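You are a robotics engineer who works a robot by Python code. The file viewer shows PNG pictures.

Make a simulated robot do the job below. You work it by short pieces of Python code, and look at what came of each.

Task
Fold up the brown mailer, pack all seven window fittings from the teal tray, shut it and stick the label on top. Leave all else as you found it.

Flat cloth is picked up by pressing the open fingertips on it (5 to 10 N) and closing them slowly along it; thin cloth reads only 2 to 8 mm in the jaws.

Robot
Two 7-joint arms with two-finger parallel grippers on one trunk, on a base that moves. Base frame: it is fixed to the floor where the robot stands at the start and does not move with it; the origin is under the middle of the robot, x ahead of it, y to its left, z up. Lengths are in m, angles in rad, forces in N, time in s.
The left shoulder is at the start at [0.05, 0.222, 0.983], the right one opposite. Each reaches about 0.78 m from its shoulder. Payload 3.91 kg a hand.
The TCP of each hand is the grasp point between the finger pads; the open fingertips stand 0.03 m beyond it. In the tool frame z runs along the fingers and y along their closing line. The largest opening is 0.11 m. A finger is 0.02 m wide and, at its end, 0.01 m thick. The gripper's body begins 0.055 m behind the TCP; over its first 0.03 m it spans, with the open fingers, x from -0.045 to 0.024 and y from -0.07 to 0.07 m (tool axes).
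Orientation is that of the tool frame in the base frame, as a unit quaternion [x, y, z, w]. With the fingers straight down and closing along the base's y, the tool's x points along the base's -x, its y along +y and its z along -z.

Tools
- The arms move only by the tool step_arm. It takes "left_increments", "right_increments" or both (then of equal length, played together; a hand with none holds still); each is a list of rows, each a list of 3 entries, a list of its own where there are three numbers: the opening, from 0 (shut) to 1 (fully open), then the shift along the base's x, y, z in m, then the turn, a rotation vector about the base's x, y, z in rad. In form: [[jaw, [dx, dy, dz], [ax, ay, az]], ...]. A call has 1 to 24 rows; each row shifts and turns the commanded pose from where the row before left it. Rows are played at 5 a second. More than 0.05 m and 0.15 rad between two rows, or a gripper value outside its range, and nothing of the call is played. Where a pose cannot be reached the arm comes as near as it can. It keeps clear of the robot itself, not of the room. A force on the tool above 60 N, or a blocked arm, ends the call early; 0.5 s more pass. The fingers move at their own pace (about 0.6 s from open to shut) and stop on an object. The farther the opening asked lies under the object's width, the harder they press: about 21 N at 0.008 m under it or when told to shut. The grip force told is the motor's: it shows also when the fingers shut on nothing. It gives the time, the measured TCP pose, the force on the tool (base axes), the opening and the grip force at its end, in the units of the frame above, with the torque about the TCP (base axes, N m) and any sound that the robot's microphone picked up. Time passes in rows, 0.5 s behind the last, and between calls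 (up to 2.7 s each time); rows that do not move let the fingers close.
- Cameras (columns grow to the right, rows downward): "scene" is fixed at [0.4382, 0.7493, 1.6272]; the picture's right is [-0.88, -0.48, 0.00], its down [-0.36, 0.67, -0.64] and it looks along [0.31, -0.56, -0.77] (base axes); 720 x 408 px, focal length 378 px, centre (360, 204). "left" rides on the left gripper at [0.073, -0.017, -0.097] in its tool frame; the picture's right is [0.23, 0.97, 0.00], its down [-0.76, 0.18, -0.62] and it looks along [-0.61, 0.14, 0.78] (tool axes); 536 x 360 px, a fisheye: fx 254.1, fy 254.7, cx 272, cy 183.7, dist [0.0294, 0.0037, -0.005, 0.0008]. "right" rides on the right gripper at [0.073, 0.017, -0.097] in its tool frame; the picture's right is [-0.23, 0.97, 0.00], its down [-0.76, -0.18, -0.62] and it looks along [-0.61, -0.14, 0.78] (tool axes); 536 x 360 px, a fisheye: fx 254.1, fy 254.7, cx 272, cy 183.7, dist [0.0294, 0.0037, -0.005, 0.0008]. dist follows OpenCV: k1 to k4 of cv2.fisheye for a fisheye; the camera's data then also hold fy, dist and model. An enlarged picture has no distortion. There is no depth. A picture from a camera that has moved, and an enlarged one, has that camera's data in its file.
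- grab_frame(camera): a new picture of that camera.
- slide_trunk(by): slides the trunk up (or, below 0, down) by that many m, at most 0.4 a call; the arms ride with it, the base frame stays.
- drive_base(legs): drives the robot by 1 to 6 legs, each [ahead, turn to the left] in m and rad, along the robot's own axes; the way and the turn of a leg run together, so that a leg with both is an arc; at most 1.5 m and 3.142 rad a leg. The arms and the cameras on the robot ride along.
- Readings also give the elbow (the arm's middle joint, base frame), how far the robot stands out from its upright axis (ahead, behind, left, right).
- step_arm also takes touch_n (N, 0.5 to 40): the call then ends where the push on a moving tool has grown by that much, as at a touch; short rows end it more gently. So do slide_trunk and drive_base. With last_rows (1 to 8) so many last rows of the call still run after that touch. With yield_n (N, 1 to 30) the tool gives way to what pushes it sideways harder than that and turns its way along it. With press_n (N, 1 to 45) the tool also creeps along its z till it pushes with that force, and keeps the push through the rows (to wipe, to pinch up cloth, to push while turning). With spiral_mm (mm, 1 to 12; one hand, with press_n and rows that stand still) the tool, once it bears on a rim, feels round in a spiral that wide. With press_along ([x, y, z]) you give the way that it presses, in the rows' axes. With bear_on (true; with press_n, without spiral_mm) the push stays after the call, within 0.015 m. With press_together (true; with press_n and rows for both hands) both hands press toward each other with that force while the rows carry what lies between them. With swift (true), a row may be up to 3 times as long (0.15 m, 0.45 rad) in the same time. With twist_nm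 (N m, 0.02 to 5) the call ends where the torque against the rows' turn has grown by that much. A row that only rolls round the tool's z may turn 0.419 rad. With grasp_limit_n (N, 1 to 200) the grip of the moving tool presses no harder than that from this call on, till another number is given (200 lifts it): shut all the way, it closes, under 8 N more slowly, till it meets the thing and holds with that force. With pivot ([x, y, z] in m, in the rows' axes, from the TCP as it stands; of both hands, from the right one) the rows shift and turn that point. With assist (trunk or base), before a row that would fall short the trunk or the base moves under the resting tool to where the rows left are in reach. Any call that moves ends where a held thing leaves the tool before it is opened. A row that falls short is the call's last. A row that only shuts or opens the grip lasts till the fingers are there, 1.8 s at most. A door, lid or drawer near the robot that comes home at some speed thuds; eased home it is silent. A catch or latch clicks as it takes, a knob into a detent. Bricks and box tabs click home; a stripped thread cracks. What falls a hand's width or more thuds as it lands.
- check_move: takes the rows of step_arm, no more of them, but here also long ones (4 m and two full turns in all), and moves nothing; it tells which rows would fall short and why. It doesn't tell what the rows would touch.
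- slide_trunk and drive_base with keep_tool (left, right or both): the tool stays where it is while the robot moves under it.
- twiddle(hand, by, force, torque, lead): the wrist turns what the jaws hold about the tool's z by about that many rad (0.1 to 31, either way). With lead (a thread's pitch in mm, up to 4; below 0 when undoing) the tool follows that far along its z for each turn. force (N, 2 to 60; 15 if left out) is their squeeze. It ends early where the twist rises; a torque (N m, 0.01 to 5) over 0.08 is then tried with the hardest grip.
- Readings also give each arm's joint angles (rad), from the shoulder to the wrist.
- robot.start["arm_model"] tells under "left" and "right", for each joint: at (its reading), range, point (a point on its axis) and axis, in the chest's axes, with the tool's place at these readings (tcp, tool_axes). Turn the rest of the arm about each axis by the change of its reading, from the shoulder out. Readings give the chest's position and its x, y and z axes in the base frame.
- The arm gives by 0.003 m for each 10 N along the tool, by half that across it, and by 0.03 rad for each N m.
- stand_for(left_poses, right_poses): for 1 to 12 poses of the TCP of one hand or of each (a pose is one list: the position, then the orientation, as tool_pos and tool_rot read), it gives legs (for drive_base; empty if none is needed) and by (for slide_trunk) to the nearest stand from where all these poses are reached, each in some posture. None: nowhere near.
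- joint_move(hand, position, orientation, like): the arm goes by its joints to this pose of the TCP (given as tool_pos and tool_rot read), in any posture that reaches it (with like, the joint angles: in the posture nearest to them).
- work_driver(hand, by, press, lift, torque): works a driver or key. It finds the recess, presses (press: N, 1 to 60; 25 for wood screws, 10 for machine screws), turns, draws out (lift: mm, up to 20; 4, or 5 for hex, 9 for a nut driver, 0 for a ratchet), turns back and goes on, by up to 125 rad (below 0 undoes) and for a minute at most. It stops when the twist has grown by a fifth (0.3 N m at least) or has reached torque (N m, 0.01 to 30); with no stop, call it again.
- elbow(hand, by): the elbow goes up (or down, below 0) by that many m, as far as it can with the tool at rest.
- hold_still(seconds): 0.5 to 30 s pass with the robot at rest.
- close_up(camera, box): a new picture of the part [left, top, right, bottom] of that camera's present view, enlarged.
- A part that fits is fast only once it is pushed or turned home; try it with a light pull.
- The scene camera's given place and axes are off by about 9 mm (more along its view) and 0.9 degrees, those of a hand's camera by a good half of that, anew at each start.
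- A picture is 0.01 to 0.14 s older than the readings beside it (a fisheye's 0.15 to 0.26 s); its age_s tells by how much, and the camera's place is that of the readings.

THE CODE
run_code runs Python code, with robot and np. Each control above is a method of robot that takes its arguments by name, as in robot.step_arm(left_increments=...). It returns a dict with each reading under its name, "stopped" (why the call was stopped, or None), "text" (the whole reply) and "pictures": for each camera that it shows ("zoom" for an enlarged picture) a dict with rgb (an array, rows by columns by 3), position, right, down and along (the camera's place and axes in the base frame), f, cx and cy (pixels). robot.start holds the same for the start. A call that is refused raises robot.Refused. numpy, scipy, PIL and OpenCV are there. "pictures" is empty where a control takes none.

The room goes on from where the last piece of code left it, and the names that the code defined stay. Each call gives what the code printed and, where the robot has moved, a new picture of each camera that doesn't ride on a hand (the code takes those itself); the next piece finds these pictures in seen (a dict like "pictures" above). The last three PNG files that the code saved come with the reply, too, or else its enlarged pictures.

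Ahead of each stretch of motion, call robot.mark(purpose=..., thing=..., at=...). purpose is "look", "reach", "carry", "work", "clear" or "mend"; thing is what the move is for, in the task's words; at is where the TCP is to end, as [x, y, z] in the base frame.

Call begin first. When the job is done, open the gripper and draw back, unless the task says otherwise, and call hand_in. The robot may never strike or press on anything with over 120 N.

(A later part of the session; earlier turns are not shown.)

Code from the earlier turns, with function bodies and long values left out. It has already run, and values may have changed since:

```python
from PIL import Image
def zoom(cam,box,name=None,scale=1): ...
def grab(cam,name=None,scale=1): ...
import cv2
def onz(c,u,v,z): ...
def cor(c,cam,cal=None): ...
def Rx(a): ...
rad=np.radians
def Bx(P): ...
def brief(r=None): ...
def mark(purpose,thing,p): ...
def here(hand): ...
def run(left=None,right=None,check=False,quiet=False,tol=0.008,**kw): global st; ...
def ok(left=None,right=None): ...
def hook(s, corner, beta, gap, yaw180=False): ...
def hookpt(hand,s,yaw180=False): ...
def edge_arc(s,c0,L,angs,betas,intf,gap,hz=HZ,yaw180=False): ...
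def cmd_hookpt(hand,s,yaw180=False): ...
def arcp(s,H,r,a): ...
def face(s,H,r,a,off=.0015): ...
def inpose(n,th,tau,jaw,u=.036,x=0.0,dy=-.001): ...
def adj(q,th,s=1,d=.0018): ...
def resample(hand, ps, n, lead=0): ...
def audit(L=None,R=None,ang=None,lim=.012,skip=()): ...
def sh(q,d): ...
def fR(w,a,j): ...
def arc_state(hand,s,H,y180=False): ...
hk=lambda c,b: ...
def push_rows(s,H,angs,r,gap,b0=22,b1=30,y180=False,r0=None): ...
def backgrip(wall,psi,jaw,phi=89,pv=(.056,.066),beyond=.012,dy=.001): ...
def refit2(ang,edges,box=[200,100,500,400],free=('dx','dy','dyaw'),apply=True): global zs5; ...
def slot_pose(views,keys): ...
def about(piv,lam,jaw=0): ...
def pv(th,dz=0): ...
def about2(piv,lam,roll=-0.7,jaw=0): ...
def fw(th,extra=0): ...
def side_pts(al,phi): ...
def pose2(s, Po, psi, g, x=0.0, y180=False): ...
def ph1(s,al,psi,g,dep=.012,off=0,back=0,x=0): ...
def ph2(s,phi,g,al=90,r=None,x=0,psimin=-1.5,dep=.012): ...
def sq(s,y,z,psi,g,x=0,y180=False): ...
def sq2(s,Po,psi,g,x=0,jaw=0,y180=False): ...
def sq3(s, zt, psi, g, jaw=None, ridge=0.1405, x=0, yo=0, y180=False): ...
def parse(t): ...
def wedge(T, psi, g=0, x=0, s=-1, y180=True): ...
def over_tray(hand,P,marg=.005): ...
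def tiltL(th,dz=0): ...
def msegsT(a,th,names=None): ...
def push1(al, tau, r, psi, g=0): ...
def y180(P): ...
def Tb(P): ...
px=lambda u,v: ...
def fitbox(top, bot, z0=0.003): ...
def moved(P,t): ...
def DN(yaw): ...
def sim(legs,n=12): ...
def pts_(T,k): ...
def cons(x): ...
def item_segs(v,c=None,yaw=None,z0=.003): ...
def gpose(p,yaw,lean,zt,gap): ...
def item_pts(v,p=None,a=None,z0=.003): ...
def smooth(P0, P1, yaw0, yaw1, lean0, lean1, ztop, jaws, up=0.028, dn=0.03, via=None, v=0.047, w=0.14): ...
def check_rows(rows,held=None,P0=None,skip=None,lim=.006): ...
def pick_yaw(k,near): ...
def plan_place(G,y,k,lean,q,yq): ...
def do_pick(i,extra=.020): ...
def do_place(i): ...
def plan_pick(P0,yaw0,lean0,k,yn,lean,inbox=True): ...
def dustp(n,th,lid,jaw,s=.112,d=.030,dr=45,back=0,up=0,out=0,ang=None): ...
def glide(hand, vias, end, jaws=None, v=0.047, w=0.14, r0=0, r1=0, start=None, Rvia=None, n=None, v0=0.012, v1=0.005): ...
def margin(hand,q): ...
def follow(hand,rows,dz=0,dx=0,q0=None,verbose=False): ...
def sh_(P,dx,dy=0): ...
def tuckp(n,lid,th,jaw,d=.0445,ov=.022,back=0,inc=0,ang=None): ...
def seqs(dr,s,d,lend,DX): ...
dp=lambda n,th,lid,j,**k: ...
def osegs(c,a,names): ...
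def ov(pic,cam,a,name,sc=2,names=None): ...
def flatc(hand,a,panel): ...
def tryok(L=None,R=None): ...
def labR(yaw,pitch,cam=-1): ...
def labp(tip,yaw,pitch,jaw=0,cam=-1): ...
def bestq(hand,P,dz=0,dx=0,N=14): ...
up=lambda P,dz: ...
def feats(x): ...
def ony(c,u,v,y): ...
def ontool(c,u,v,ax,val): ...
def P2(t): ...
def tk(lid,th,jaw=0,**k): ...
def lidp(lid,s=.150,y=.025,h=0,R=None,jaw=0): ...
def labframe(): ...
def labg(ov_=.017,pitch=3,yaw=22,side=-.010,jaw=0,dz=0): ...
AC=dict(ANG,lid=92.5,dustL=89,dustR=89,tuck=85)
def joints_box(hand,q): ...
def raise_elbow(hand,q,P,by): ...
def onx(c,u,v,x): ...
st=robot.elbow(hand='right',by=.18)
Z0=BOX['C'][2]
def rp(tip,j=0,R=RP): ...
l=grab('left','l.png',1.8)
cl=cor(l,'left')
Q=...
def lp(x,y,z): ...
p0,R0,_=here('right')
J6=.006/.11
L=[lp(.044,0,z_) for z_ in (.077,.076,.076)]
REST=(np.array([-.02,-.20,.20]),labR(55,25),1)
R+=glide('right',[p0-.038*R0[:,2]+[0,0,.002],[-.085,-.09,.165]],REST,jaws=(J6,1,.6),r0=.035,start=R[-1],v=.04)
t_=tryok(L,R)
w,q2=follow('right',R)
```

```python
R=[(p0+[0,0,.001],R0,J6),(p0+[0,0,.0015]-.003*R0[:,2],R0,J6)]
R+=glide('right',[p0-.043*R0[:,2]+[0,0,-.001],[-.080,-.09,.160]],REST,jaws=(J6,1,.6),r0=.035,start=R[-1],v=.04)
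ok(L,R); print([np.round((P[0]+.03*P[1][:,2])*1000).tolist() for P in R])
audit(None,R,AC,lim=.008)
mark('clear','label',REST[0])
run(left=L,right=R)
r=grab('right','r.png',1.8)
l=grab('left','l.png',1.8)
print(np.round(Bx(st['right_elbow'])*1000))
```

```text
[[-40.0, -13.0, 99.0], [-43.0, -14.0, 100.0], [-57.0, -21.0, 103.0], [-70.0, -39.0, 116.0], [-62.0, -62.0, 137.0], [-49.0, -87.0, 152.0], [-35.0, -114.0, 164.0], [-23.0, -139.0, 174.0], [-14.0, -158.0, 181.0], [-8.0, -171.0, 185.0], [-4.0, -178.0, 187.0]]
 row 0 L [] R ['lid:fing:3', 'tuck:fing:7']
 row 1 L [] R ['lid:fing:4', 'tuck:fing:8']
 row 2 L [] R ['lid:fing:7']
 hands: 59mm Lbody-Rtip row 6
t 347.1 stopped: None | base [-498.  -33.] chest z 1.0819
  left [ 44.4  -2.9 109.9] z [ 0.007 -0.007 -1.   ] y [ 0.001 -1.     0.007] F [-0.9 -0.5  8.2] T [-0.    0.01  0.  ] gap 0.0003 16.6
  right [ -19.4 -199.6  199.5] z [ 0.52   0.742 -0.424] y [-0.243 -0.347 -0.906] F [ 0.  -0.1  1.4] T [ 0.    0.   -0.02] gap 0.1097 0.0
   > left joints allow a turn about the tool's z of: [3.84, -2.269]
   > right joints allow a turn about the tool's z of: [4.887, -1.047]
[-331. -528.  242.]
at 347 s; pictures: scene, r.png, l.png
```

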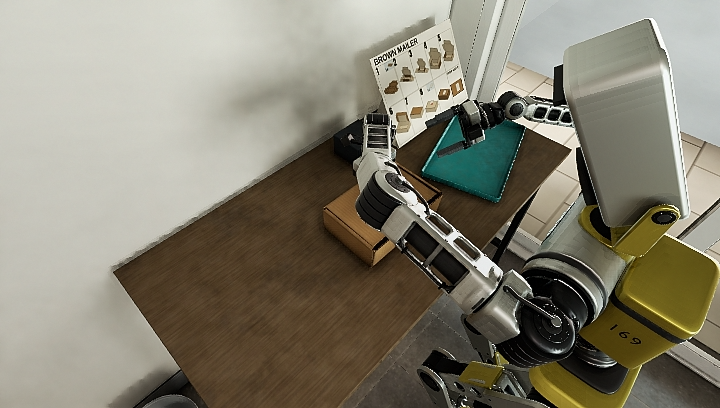

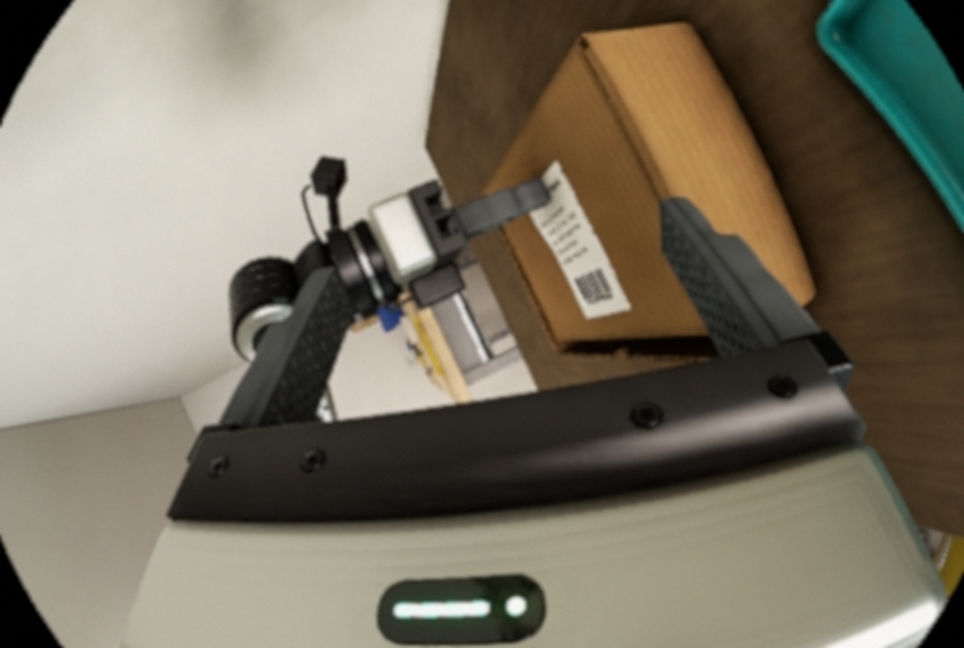

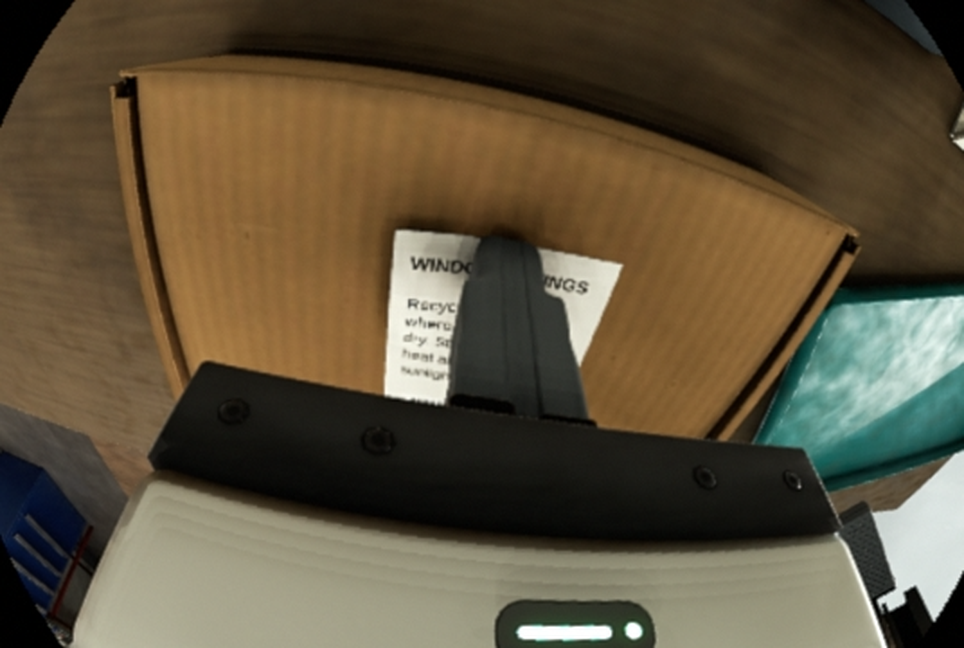

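```python
zr=zoom('right',[260,60,400,215],'a.png',1.8)
ov(zr,'right',AC,'r.png',1.8,['front','topL','topR','lid'])
zc=zoom('scene',[340,215,400,275],'b.png',1.6)
```

```text
at 347 s; pictures: a.png, r.png, b.png
```

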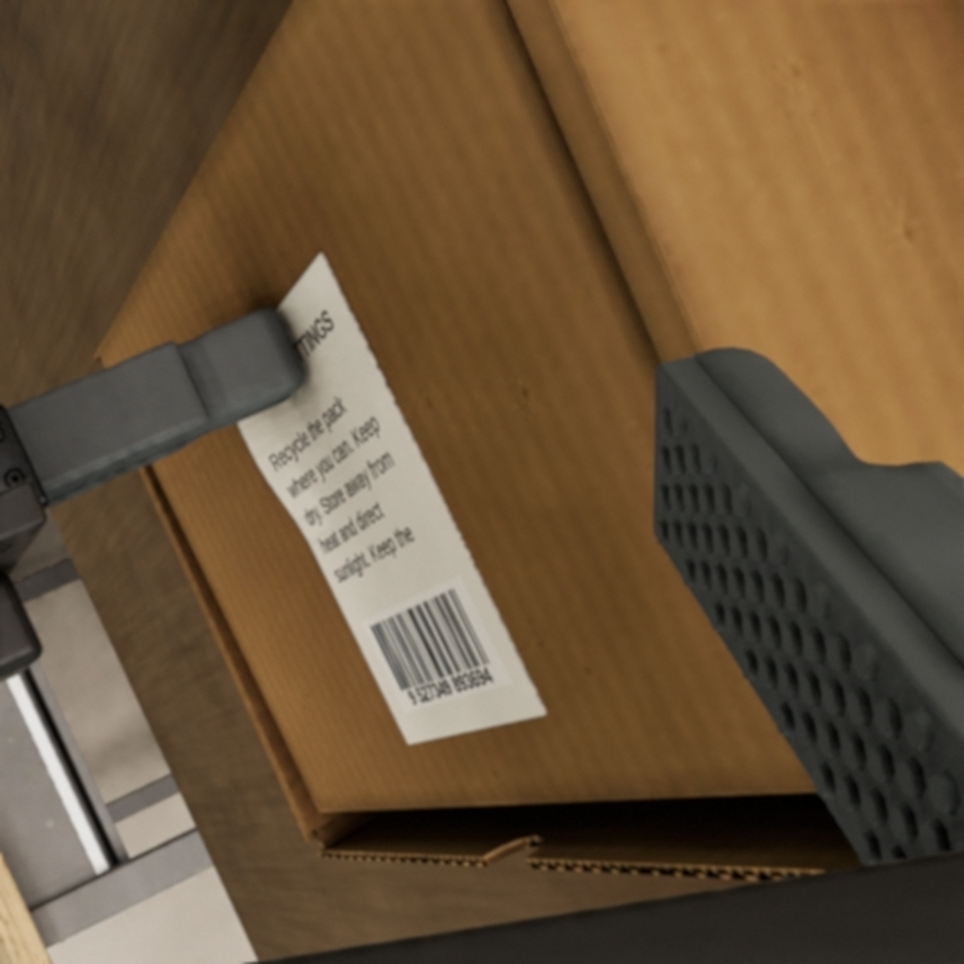

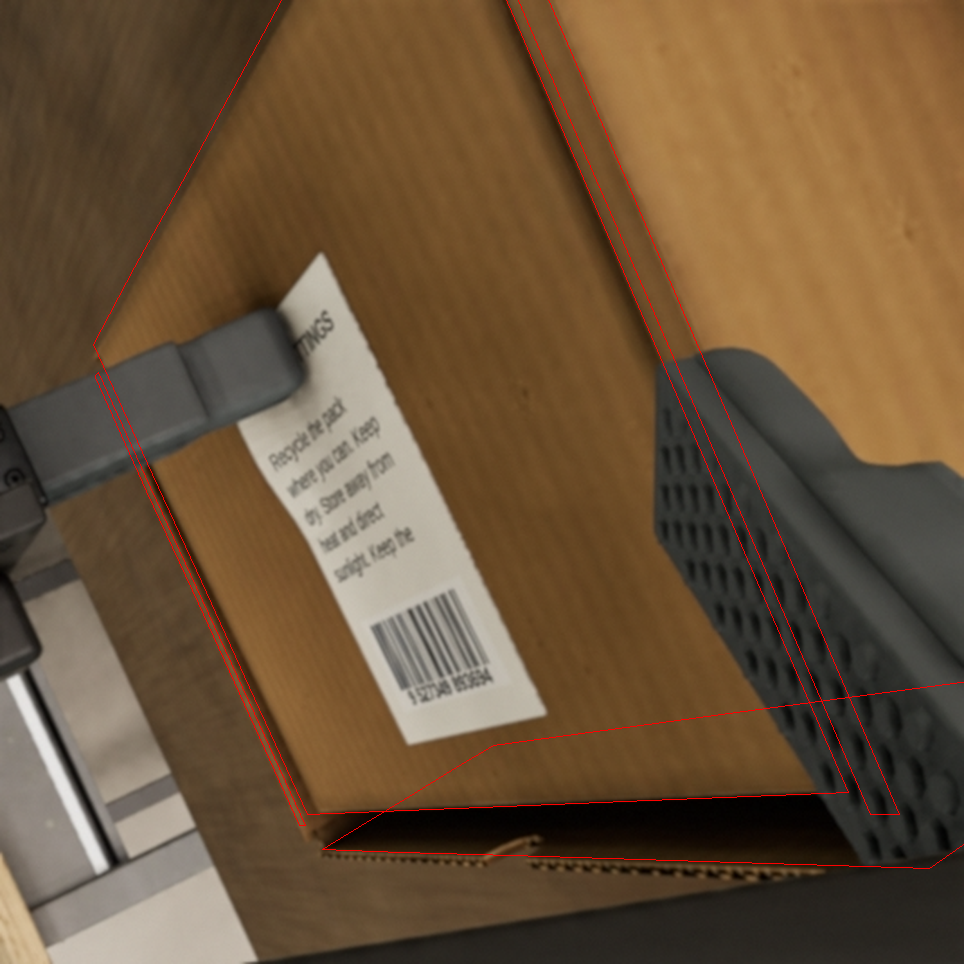

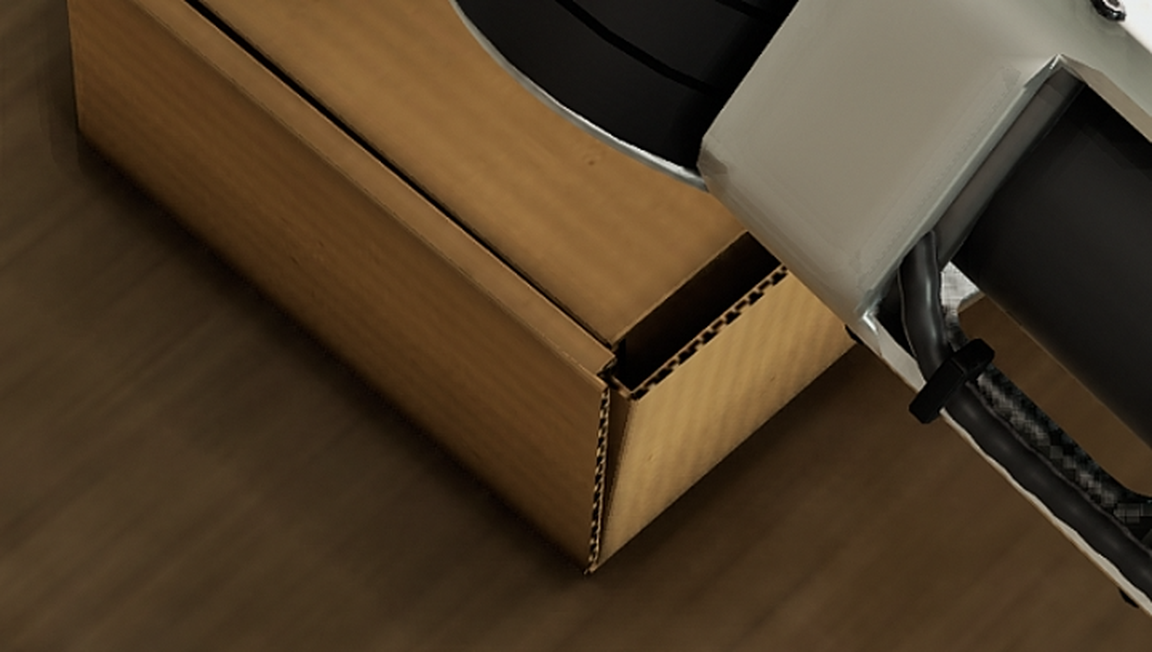

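```python
L=[lp(.043,-.001,.084),lp(.032,-.002,.090),lp(.013,-.002,.090),lp(.003,-.002,.085),lp(.002,-.002,.079),lp(.002,-.002,.075),lp(.002,-.002,.074),lp(.002,-.002,.074),lp(.002,-.002,.074)]
ok(L,None)
mark('work','stick the label on top: press its middle',L[-1][0])
run(left=L)
zr=zoom('right',[260,60,400,215],'a.png',1.8)
zc=zoom('scene',[340,215,400,275],'b.png',1.6)
```

```text
t 349.0 stopped: None | base [-498.  -33.] chest z 1.082
  left [  2.7  -4.  109.4] z [ 0.009 -0.005 -1.   ] y [ 0.001 -1.     0.005] F [-2.4  1.8 11. ] T [ 0.04 -0.02  0.01] gap 0.0003 15.9
  right [ -18.5 -199.7  198.6] z [ 0.52   0.742 -0.424] y [-0.243 -0.347 -0.906] F [0.2 0.3 0. ] T [-0.02 -0.03  0.04] gap 0.1097 0.1
   > left_mean force: [-1.71, 2.39, 10.68]
   > right_mean force: [0.2, -0.23, -0.26]
   > left joints allow a turn about the tool's z of: [4.014, -2.269]
at 349 s; pictures: scene, a.png, b.png
```

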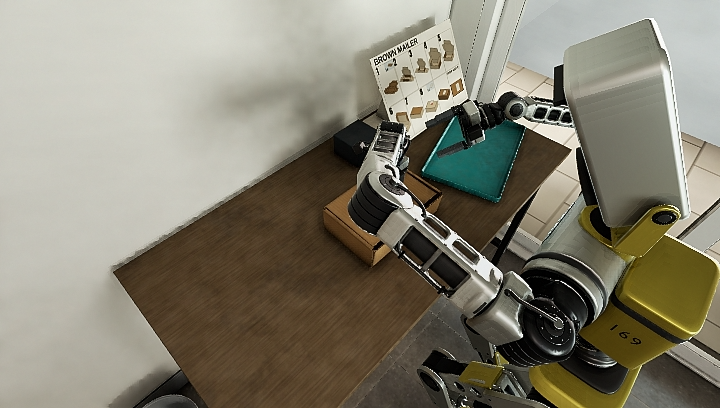

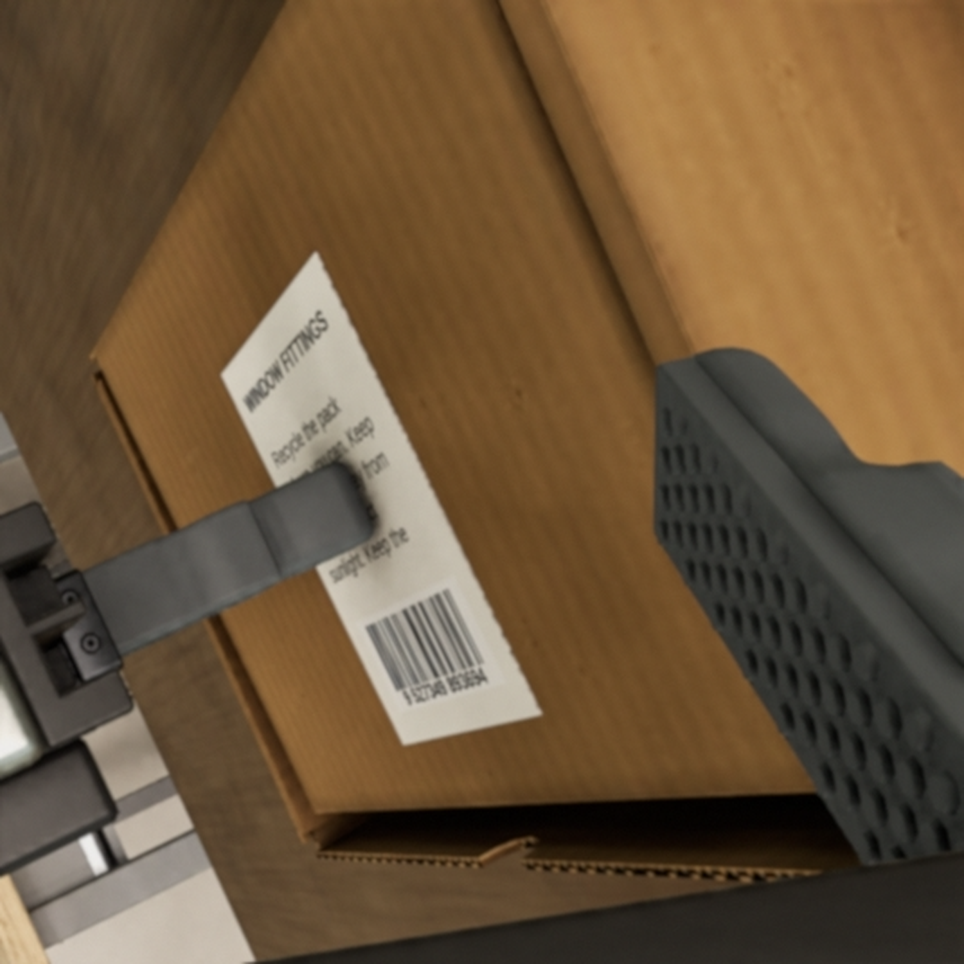

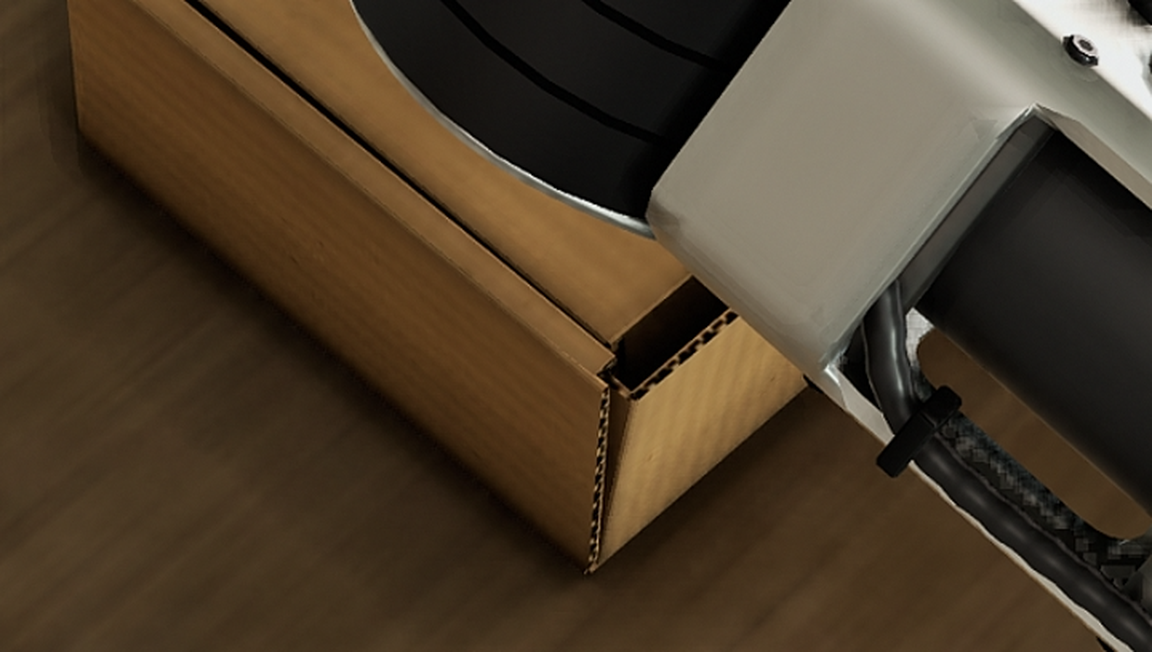

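```python
L=[lp(.001,-.002,.083),lp(-.009,-.002,.089),lp(-.027,-.002,.089),lp(-.037,-.002,.084),lp(-.038,-.002,.078),lp(-.038,-.002,.075),lp(-.038,-.002,.074),lp(-.038,-.002,.074),lp(-.038,-.002,.074)]
ok(L,None)
mark('work','stick the label on top: press its near end',L[-1][0])
run(left=L)
zr=zoom('right',[260,60,400,215],'a.png',1.8)
```

```text
t 350.9 stopped: None | base [-498.  -33.] chest z 1.0819
  left [-38.1  -2.6 107.4] z [ 0.007 -0.005 -1.   ] y [ 0.001 -1.     0.005] F [-1.7  1.   8.6] T [ 0.05 -0.05  0.03] gap 0.0003 16.8
  right [ -18.3 -199.7  198.4] z [ 0.52   0.742 -0.424] y [-0.243 -0.347 -0.906] F [0.1 0.2 0. ] T [0.   0.03 0.  ] gap 0.1097 0.0
   > left_mean force: [-0.63, 1.12, 8.5]
   > right_mean force: [-0.53, 0.24, 0.32]
   > left joints allow a turn about the tool's z of: [4.189, -2.094]
at 351 s; pictures: scene, a.png
```

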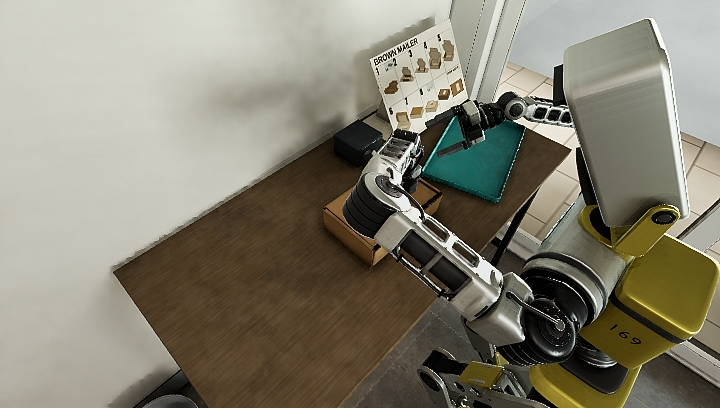

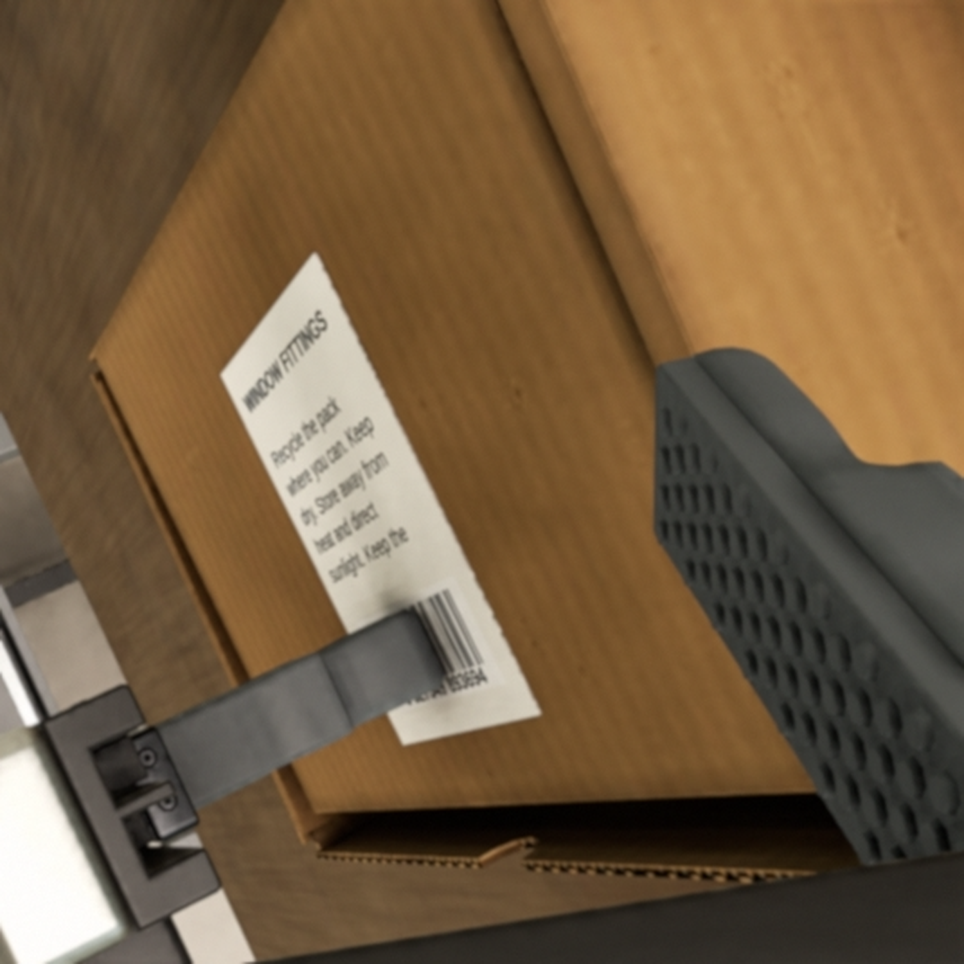

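```python
E=(np.array([-.06,.27,.25]),Rx(rad(-20))@DN(180),1)
L=glide('left',[here('left')[0]+[0,0,.11]],E,jaws=(0,1,.25),r0=.04,v=.045)
t_=tryok(L,None); print(len(L),t_); w,q2=follow('left',L); print(w,np.round(joints_box('left',q2)[[3,5]]*1000))
audit(L,None,AC,lim=.005)
assert t_=='ok'
mark('clear','mailer',E[0])
run(left=L)
zs=zoom('scene',[310,150,460,280],'c.png',2)
zr=zoom('right',[260,60,400,215],'a.png',1.8)
l=grab('left','l.png',1.8)
```

```text
11 ok
(0.425, 6, 10) [[-320.  447.  373.]
 [ -60.  335.  429.]]
 hands: 97mm Lbody-Rtip row 0
t 353.6 stopped: None | base [-498.  -33.] chest z 1.0832
  left [-59.8 267.4 248.8] z [ 0.001 -0.344 -0.939] y [ 0.    -0.939  0.344] F [-0.7  0.1 -1. ] T [-0.02  0.    0.01] gap 0.11 0.1
  right [ -17.3 -198.9  198.9] z [ 0.52   0.742 -0.424] y [-0.243 -0.347 -0.906] F [0.2 0.5 0.3] T [ 0.   -0.01  0.03] gap 0.1097 0.0
   > left joints allow a turn about the tool's z of: [3.491, -2.618]
at 354 s; pictures: scene, c.png, a.png, l.png
```

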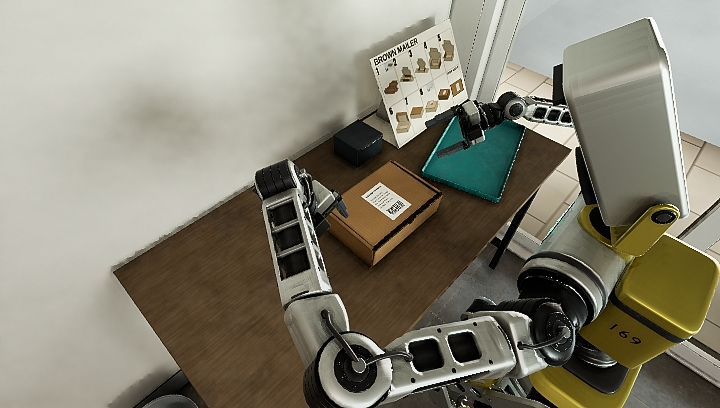

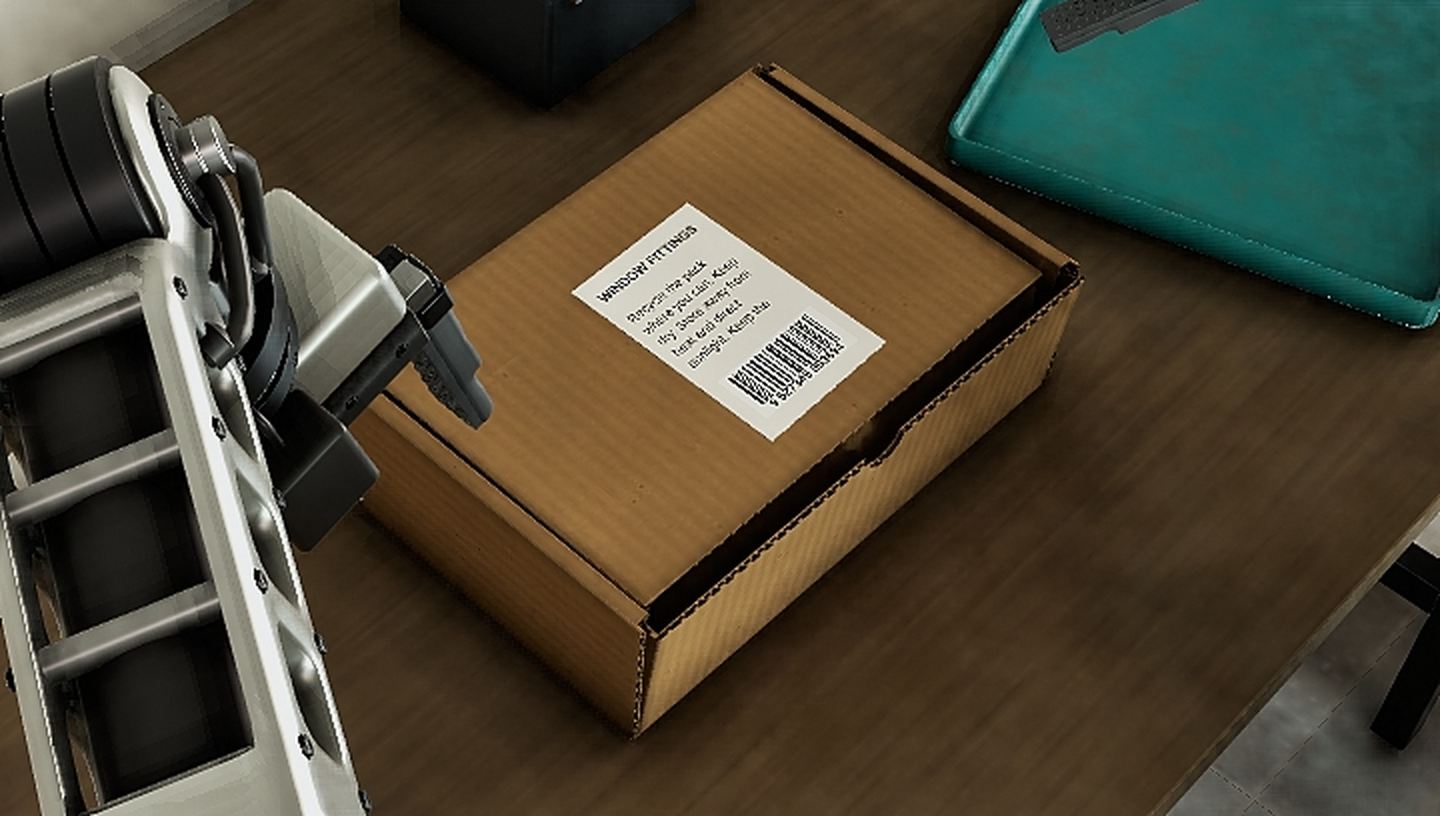

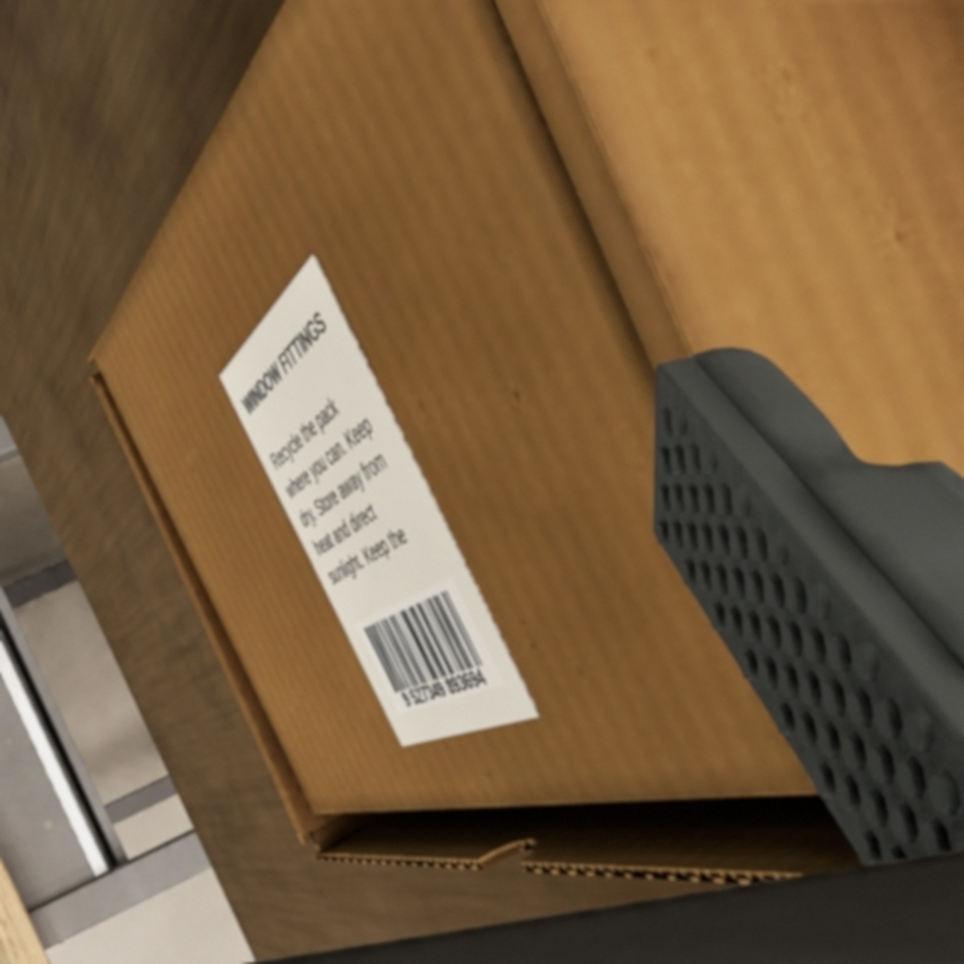

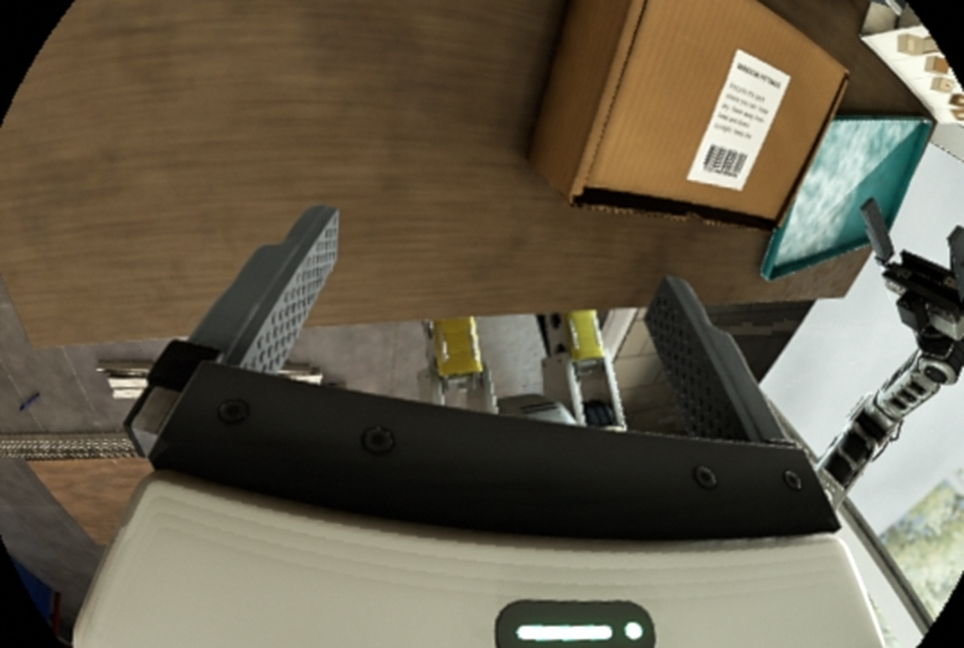

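```python
z1=zoom('scene',[330,155,450,272])
st=robot.hold_still(seconds=3); brief()
z2=zoom('scene',[330,155,450,272])
g=lambda z:cv2.GaussianBlur(cv2.cvtColor(z['rgb'],cv2.COLOR_RGB2GRAY).astype(np.float32),(0,0),1.5)
import cv2
H,Wd=g(z1).shape
for nm,(u,v) in dict(label=(340,200),frontedge=(420,240)).items():
    a_=g(z1)[v-60:v+60,u-80:u+80]; b_=g(z2)[v-60:v+60,u-80:u+80]; print(nm,cv2.phaseCorrelate(a_,b_))
s0=robot.start['pictures']['scene']['rgb']; s1=grab('scene')['rgb']
im=np.hstack([s0[10:290,300:580],s1[10:290,300:580]]); Image.fromarray(im).resize((1400,700),Image.LANCZOS).save('a.png')
zc=zoom('scene',[385,70,475,145],'b.png',1.8)
zf=zoom('scene',[345,175,450,272],'c.png',2)
```

```text
t 356.6 stopped: None | base [-498.  -33.] chest z 1.0832
  left [-60.  267.2 248.7] z [ 0.001 -0.342 -0.94 ] y [ 0.002 -0.94   0.342] F [0.8 0.4 0.3] T [-0.04  0.04  0.01] gap 0.11 0.0
  right [ -17.3 -198.8  199. ] z [ 0.52   0.742 -0.424] y [-0.243 -0.347 -0.906] F [0.1 0.6 0.2] T [0.01 0.01 0.02] gap 0.1097 0.0
   > left_mean force: [-0.09, 0.05, 0.0]
   > right_mean force: [0.13, 0.02, -0.05]
label ((-0.00661276103802777, 0.0009487664026224252), 0.9953389479219914)
frontedge ((-0.011913993442121296, 0.013864784783997663), 0.9941497518618901)
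at 357 s; pictures: scene, a.png, b.png, c.png
```

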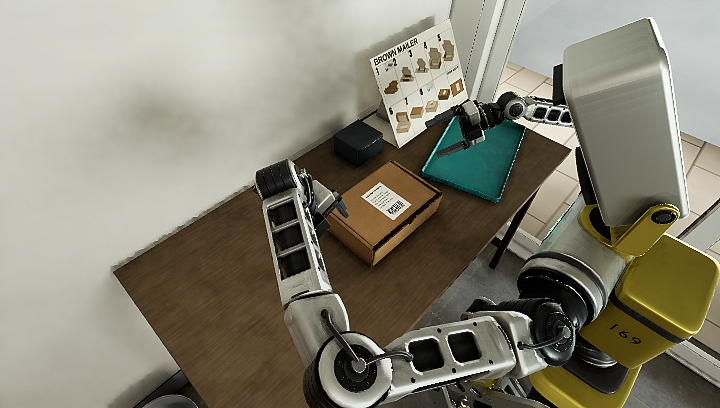

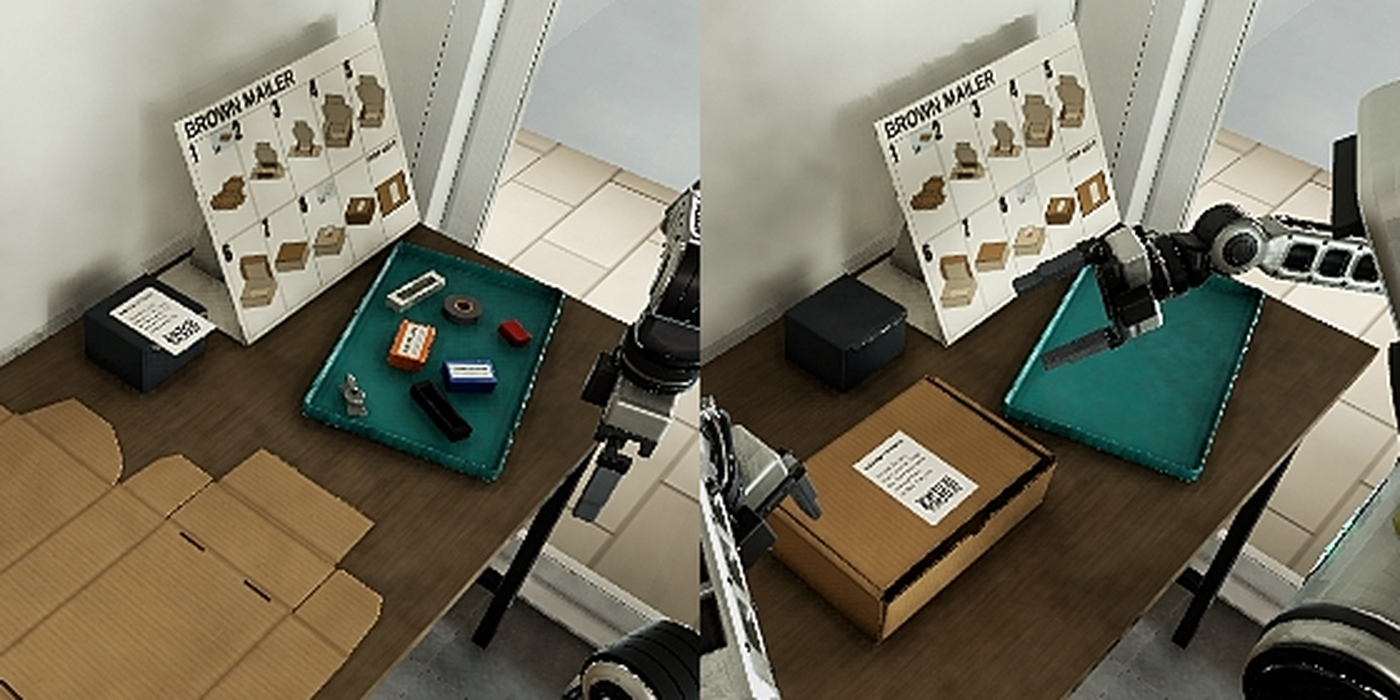

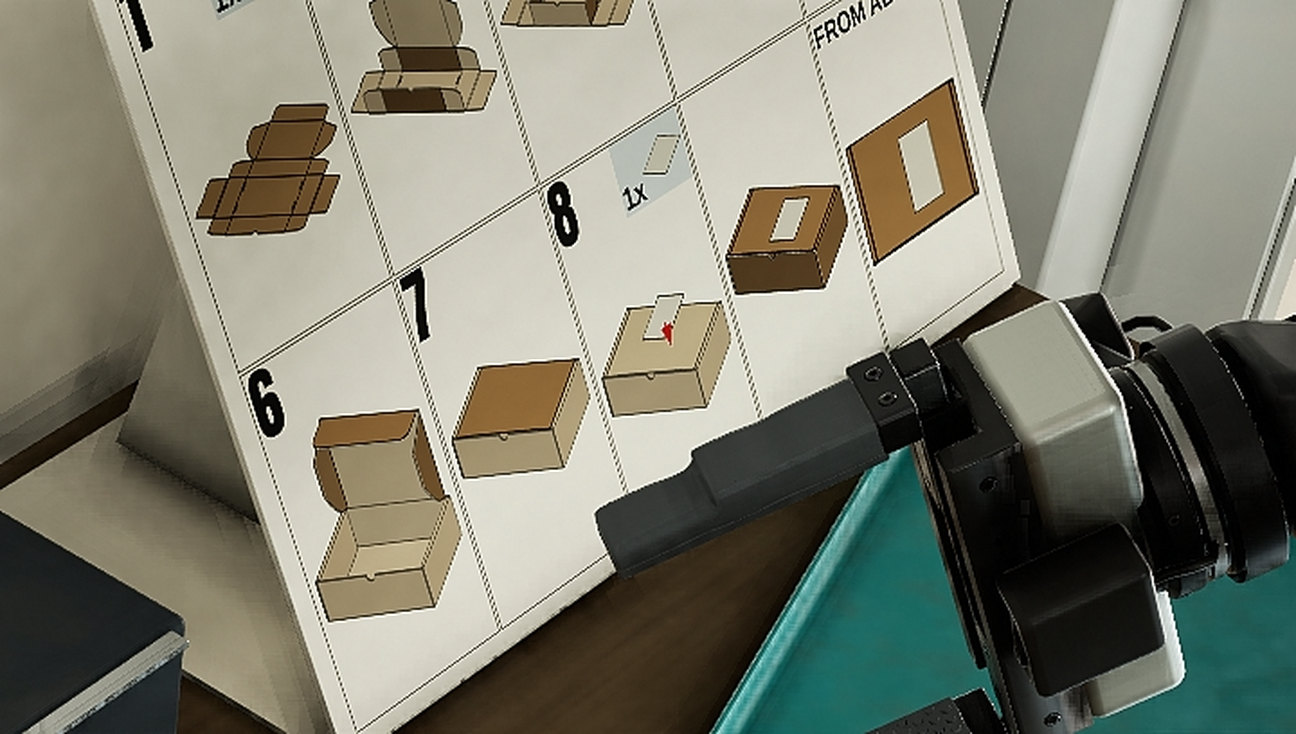

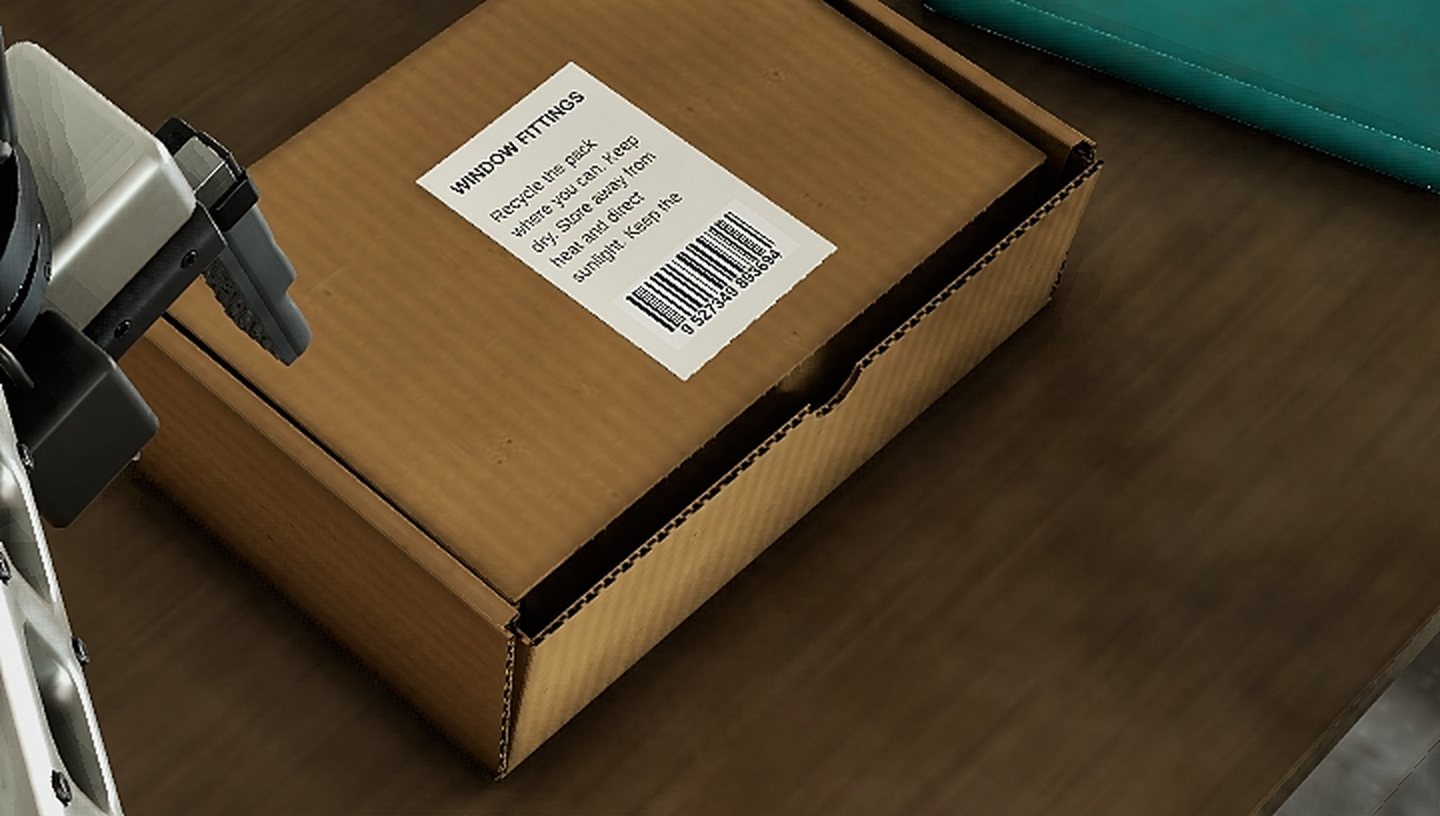

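Request:
hand_in()

```text
Handed in.
```

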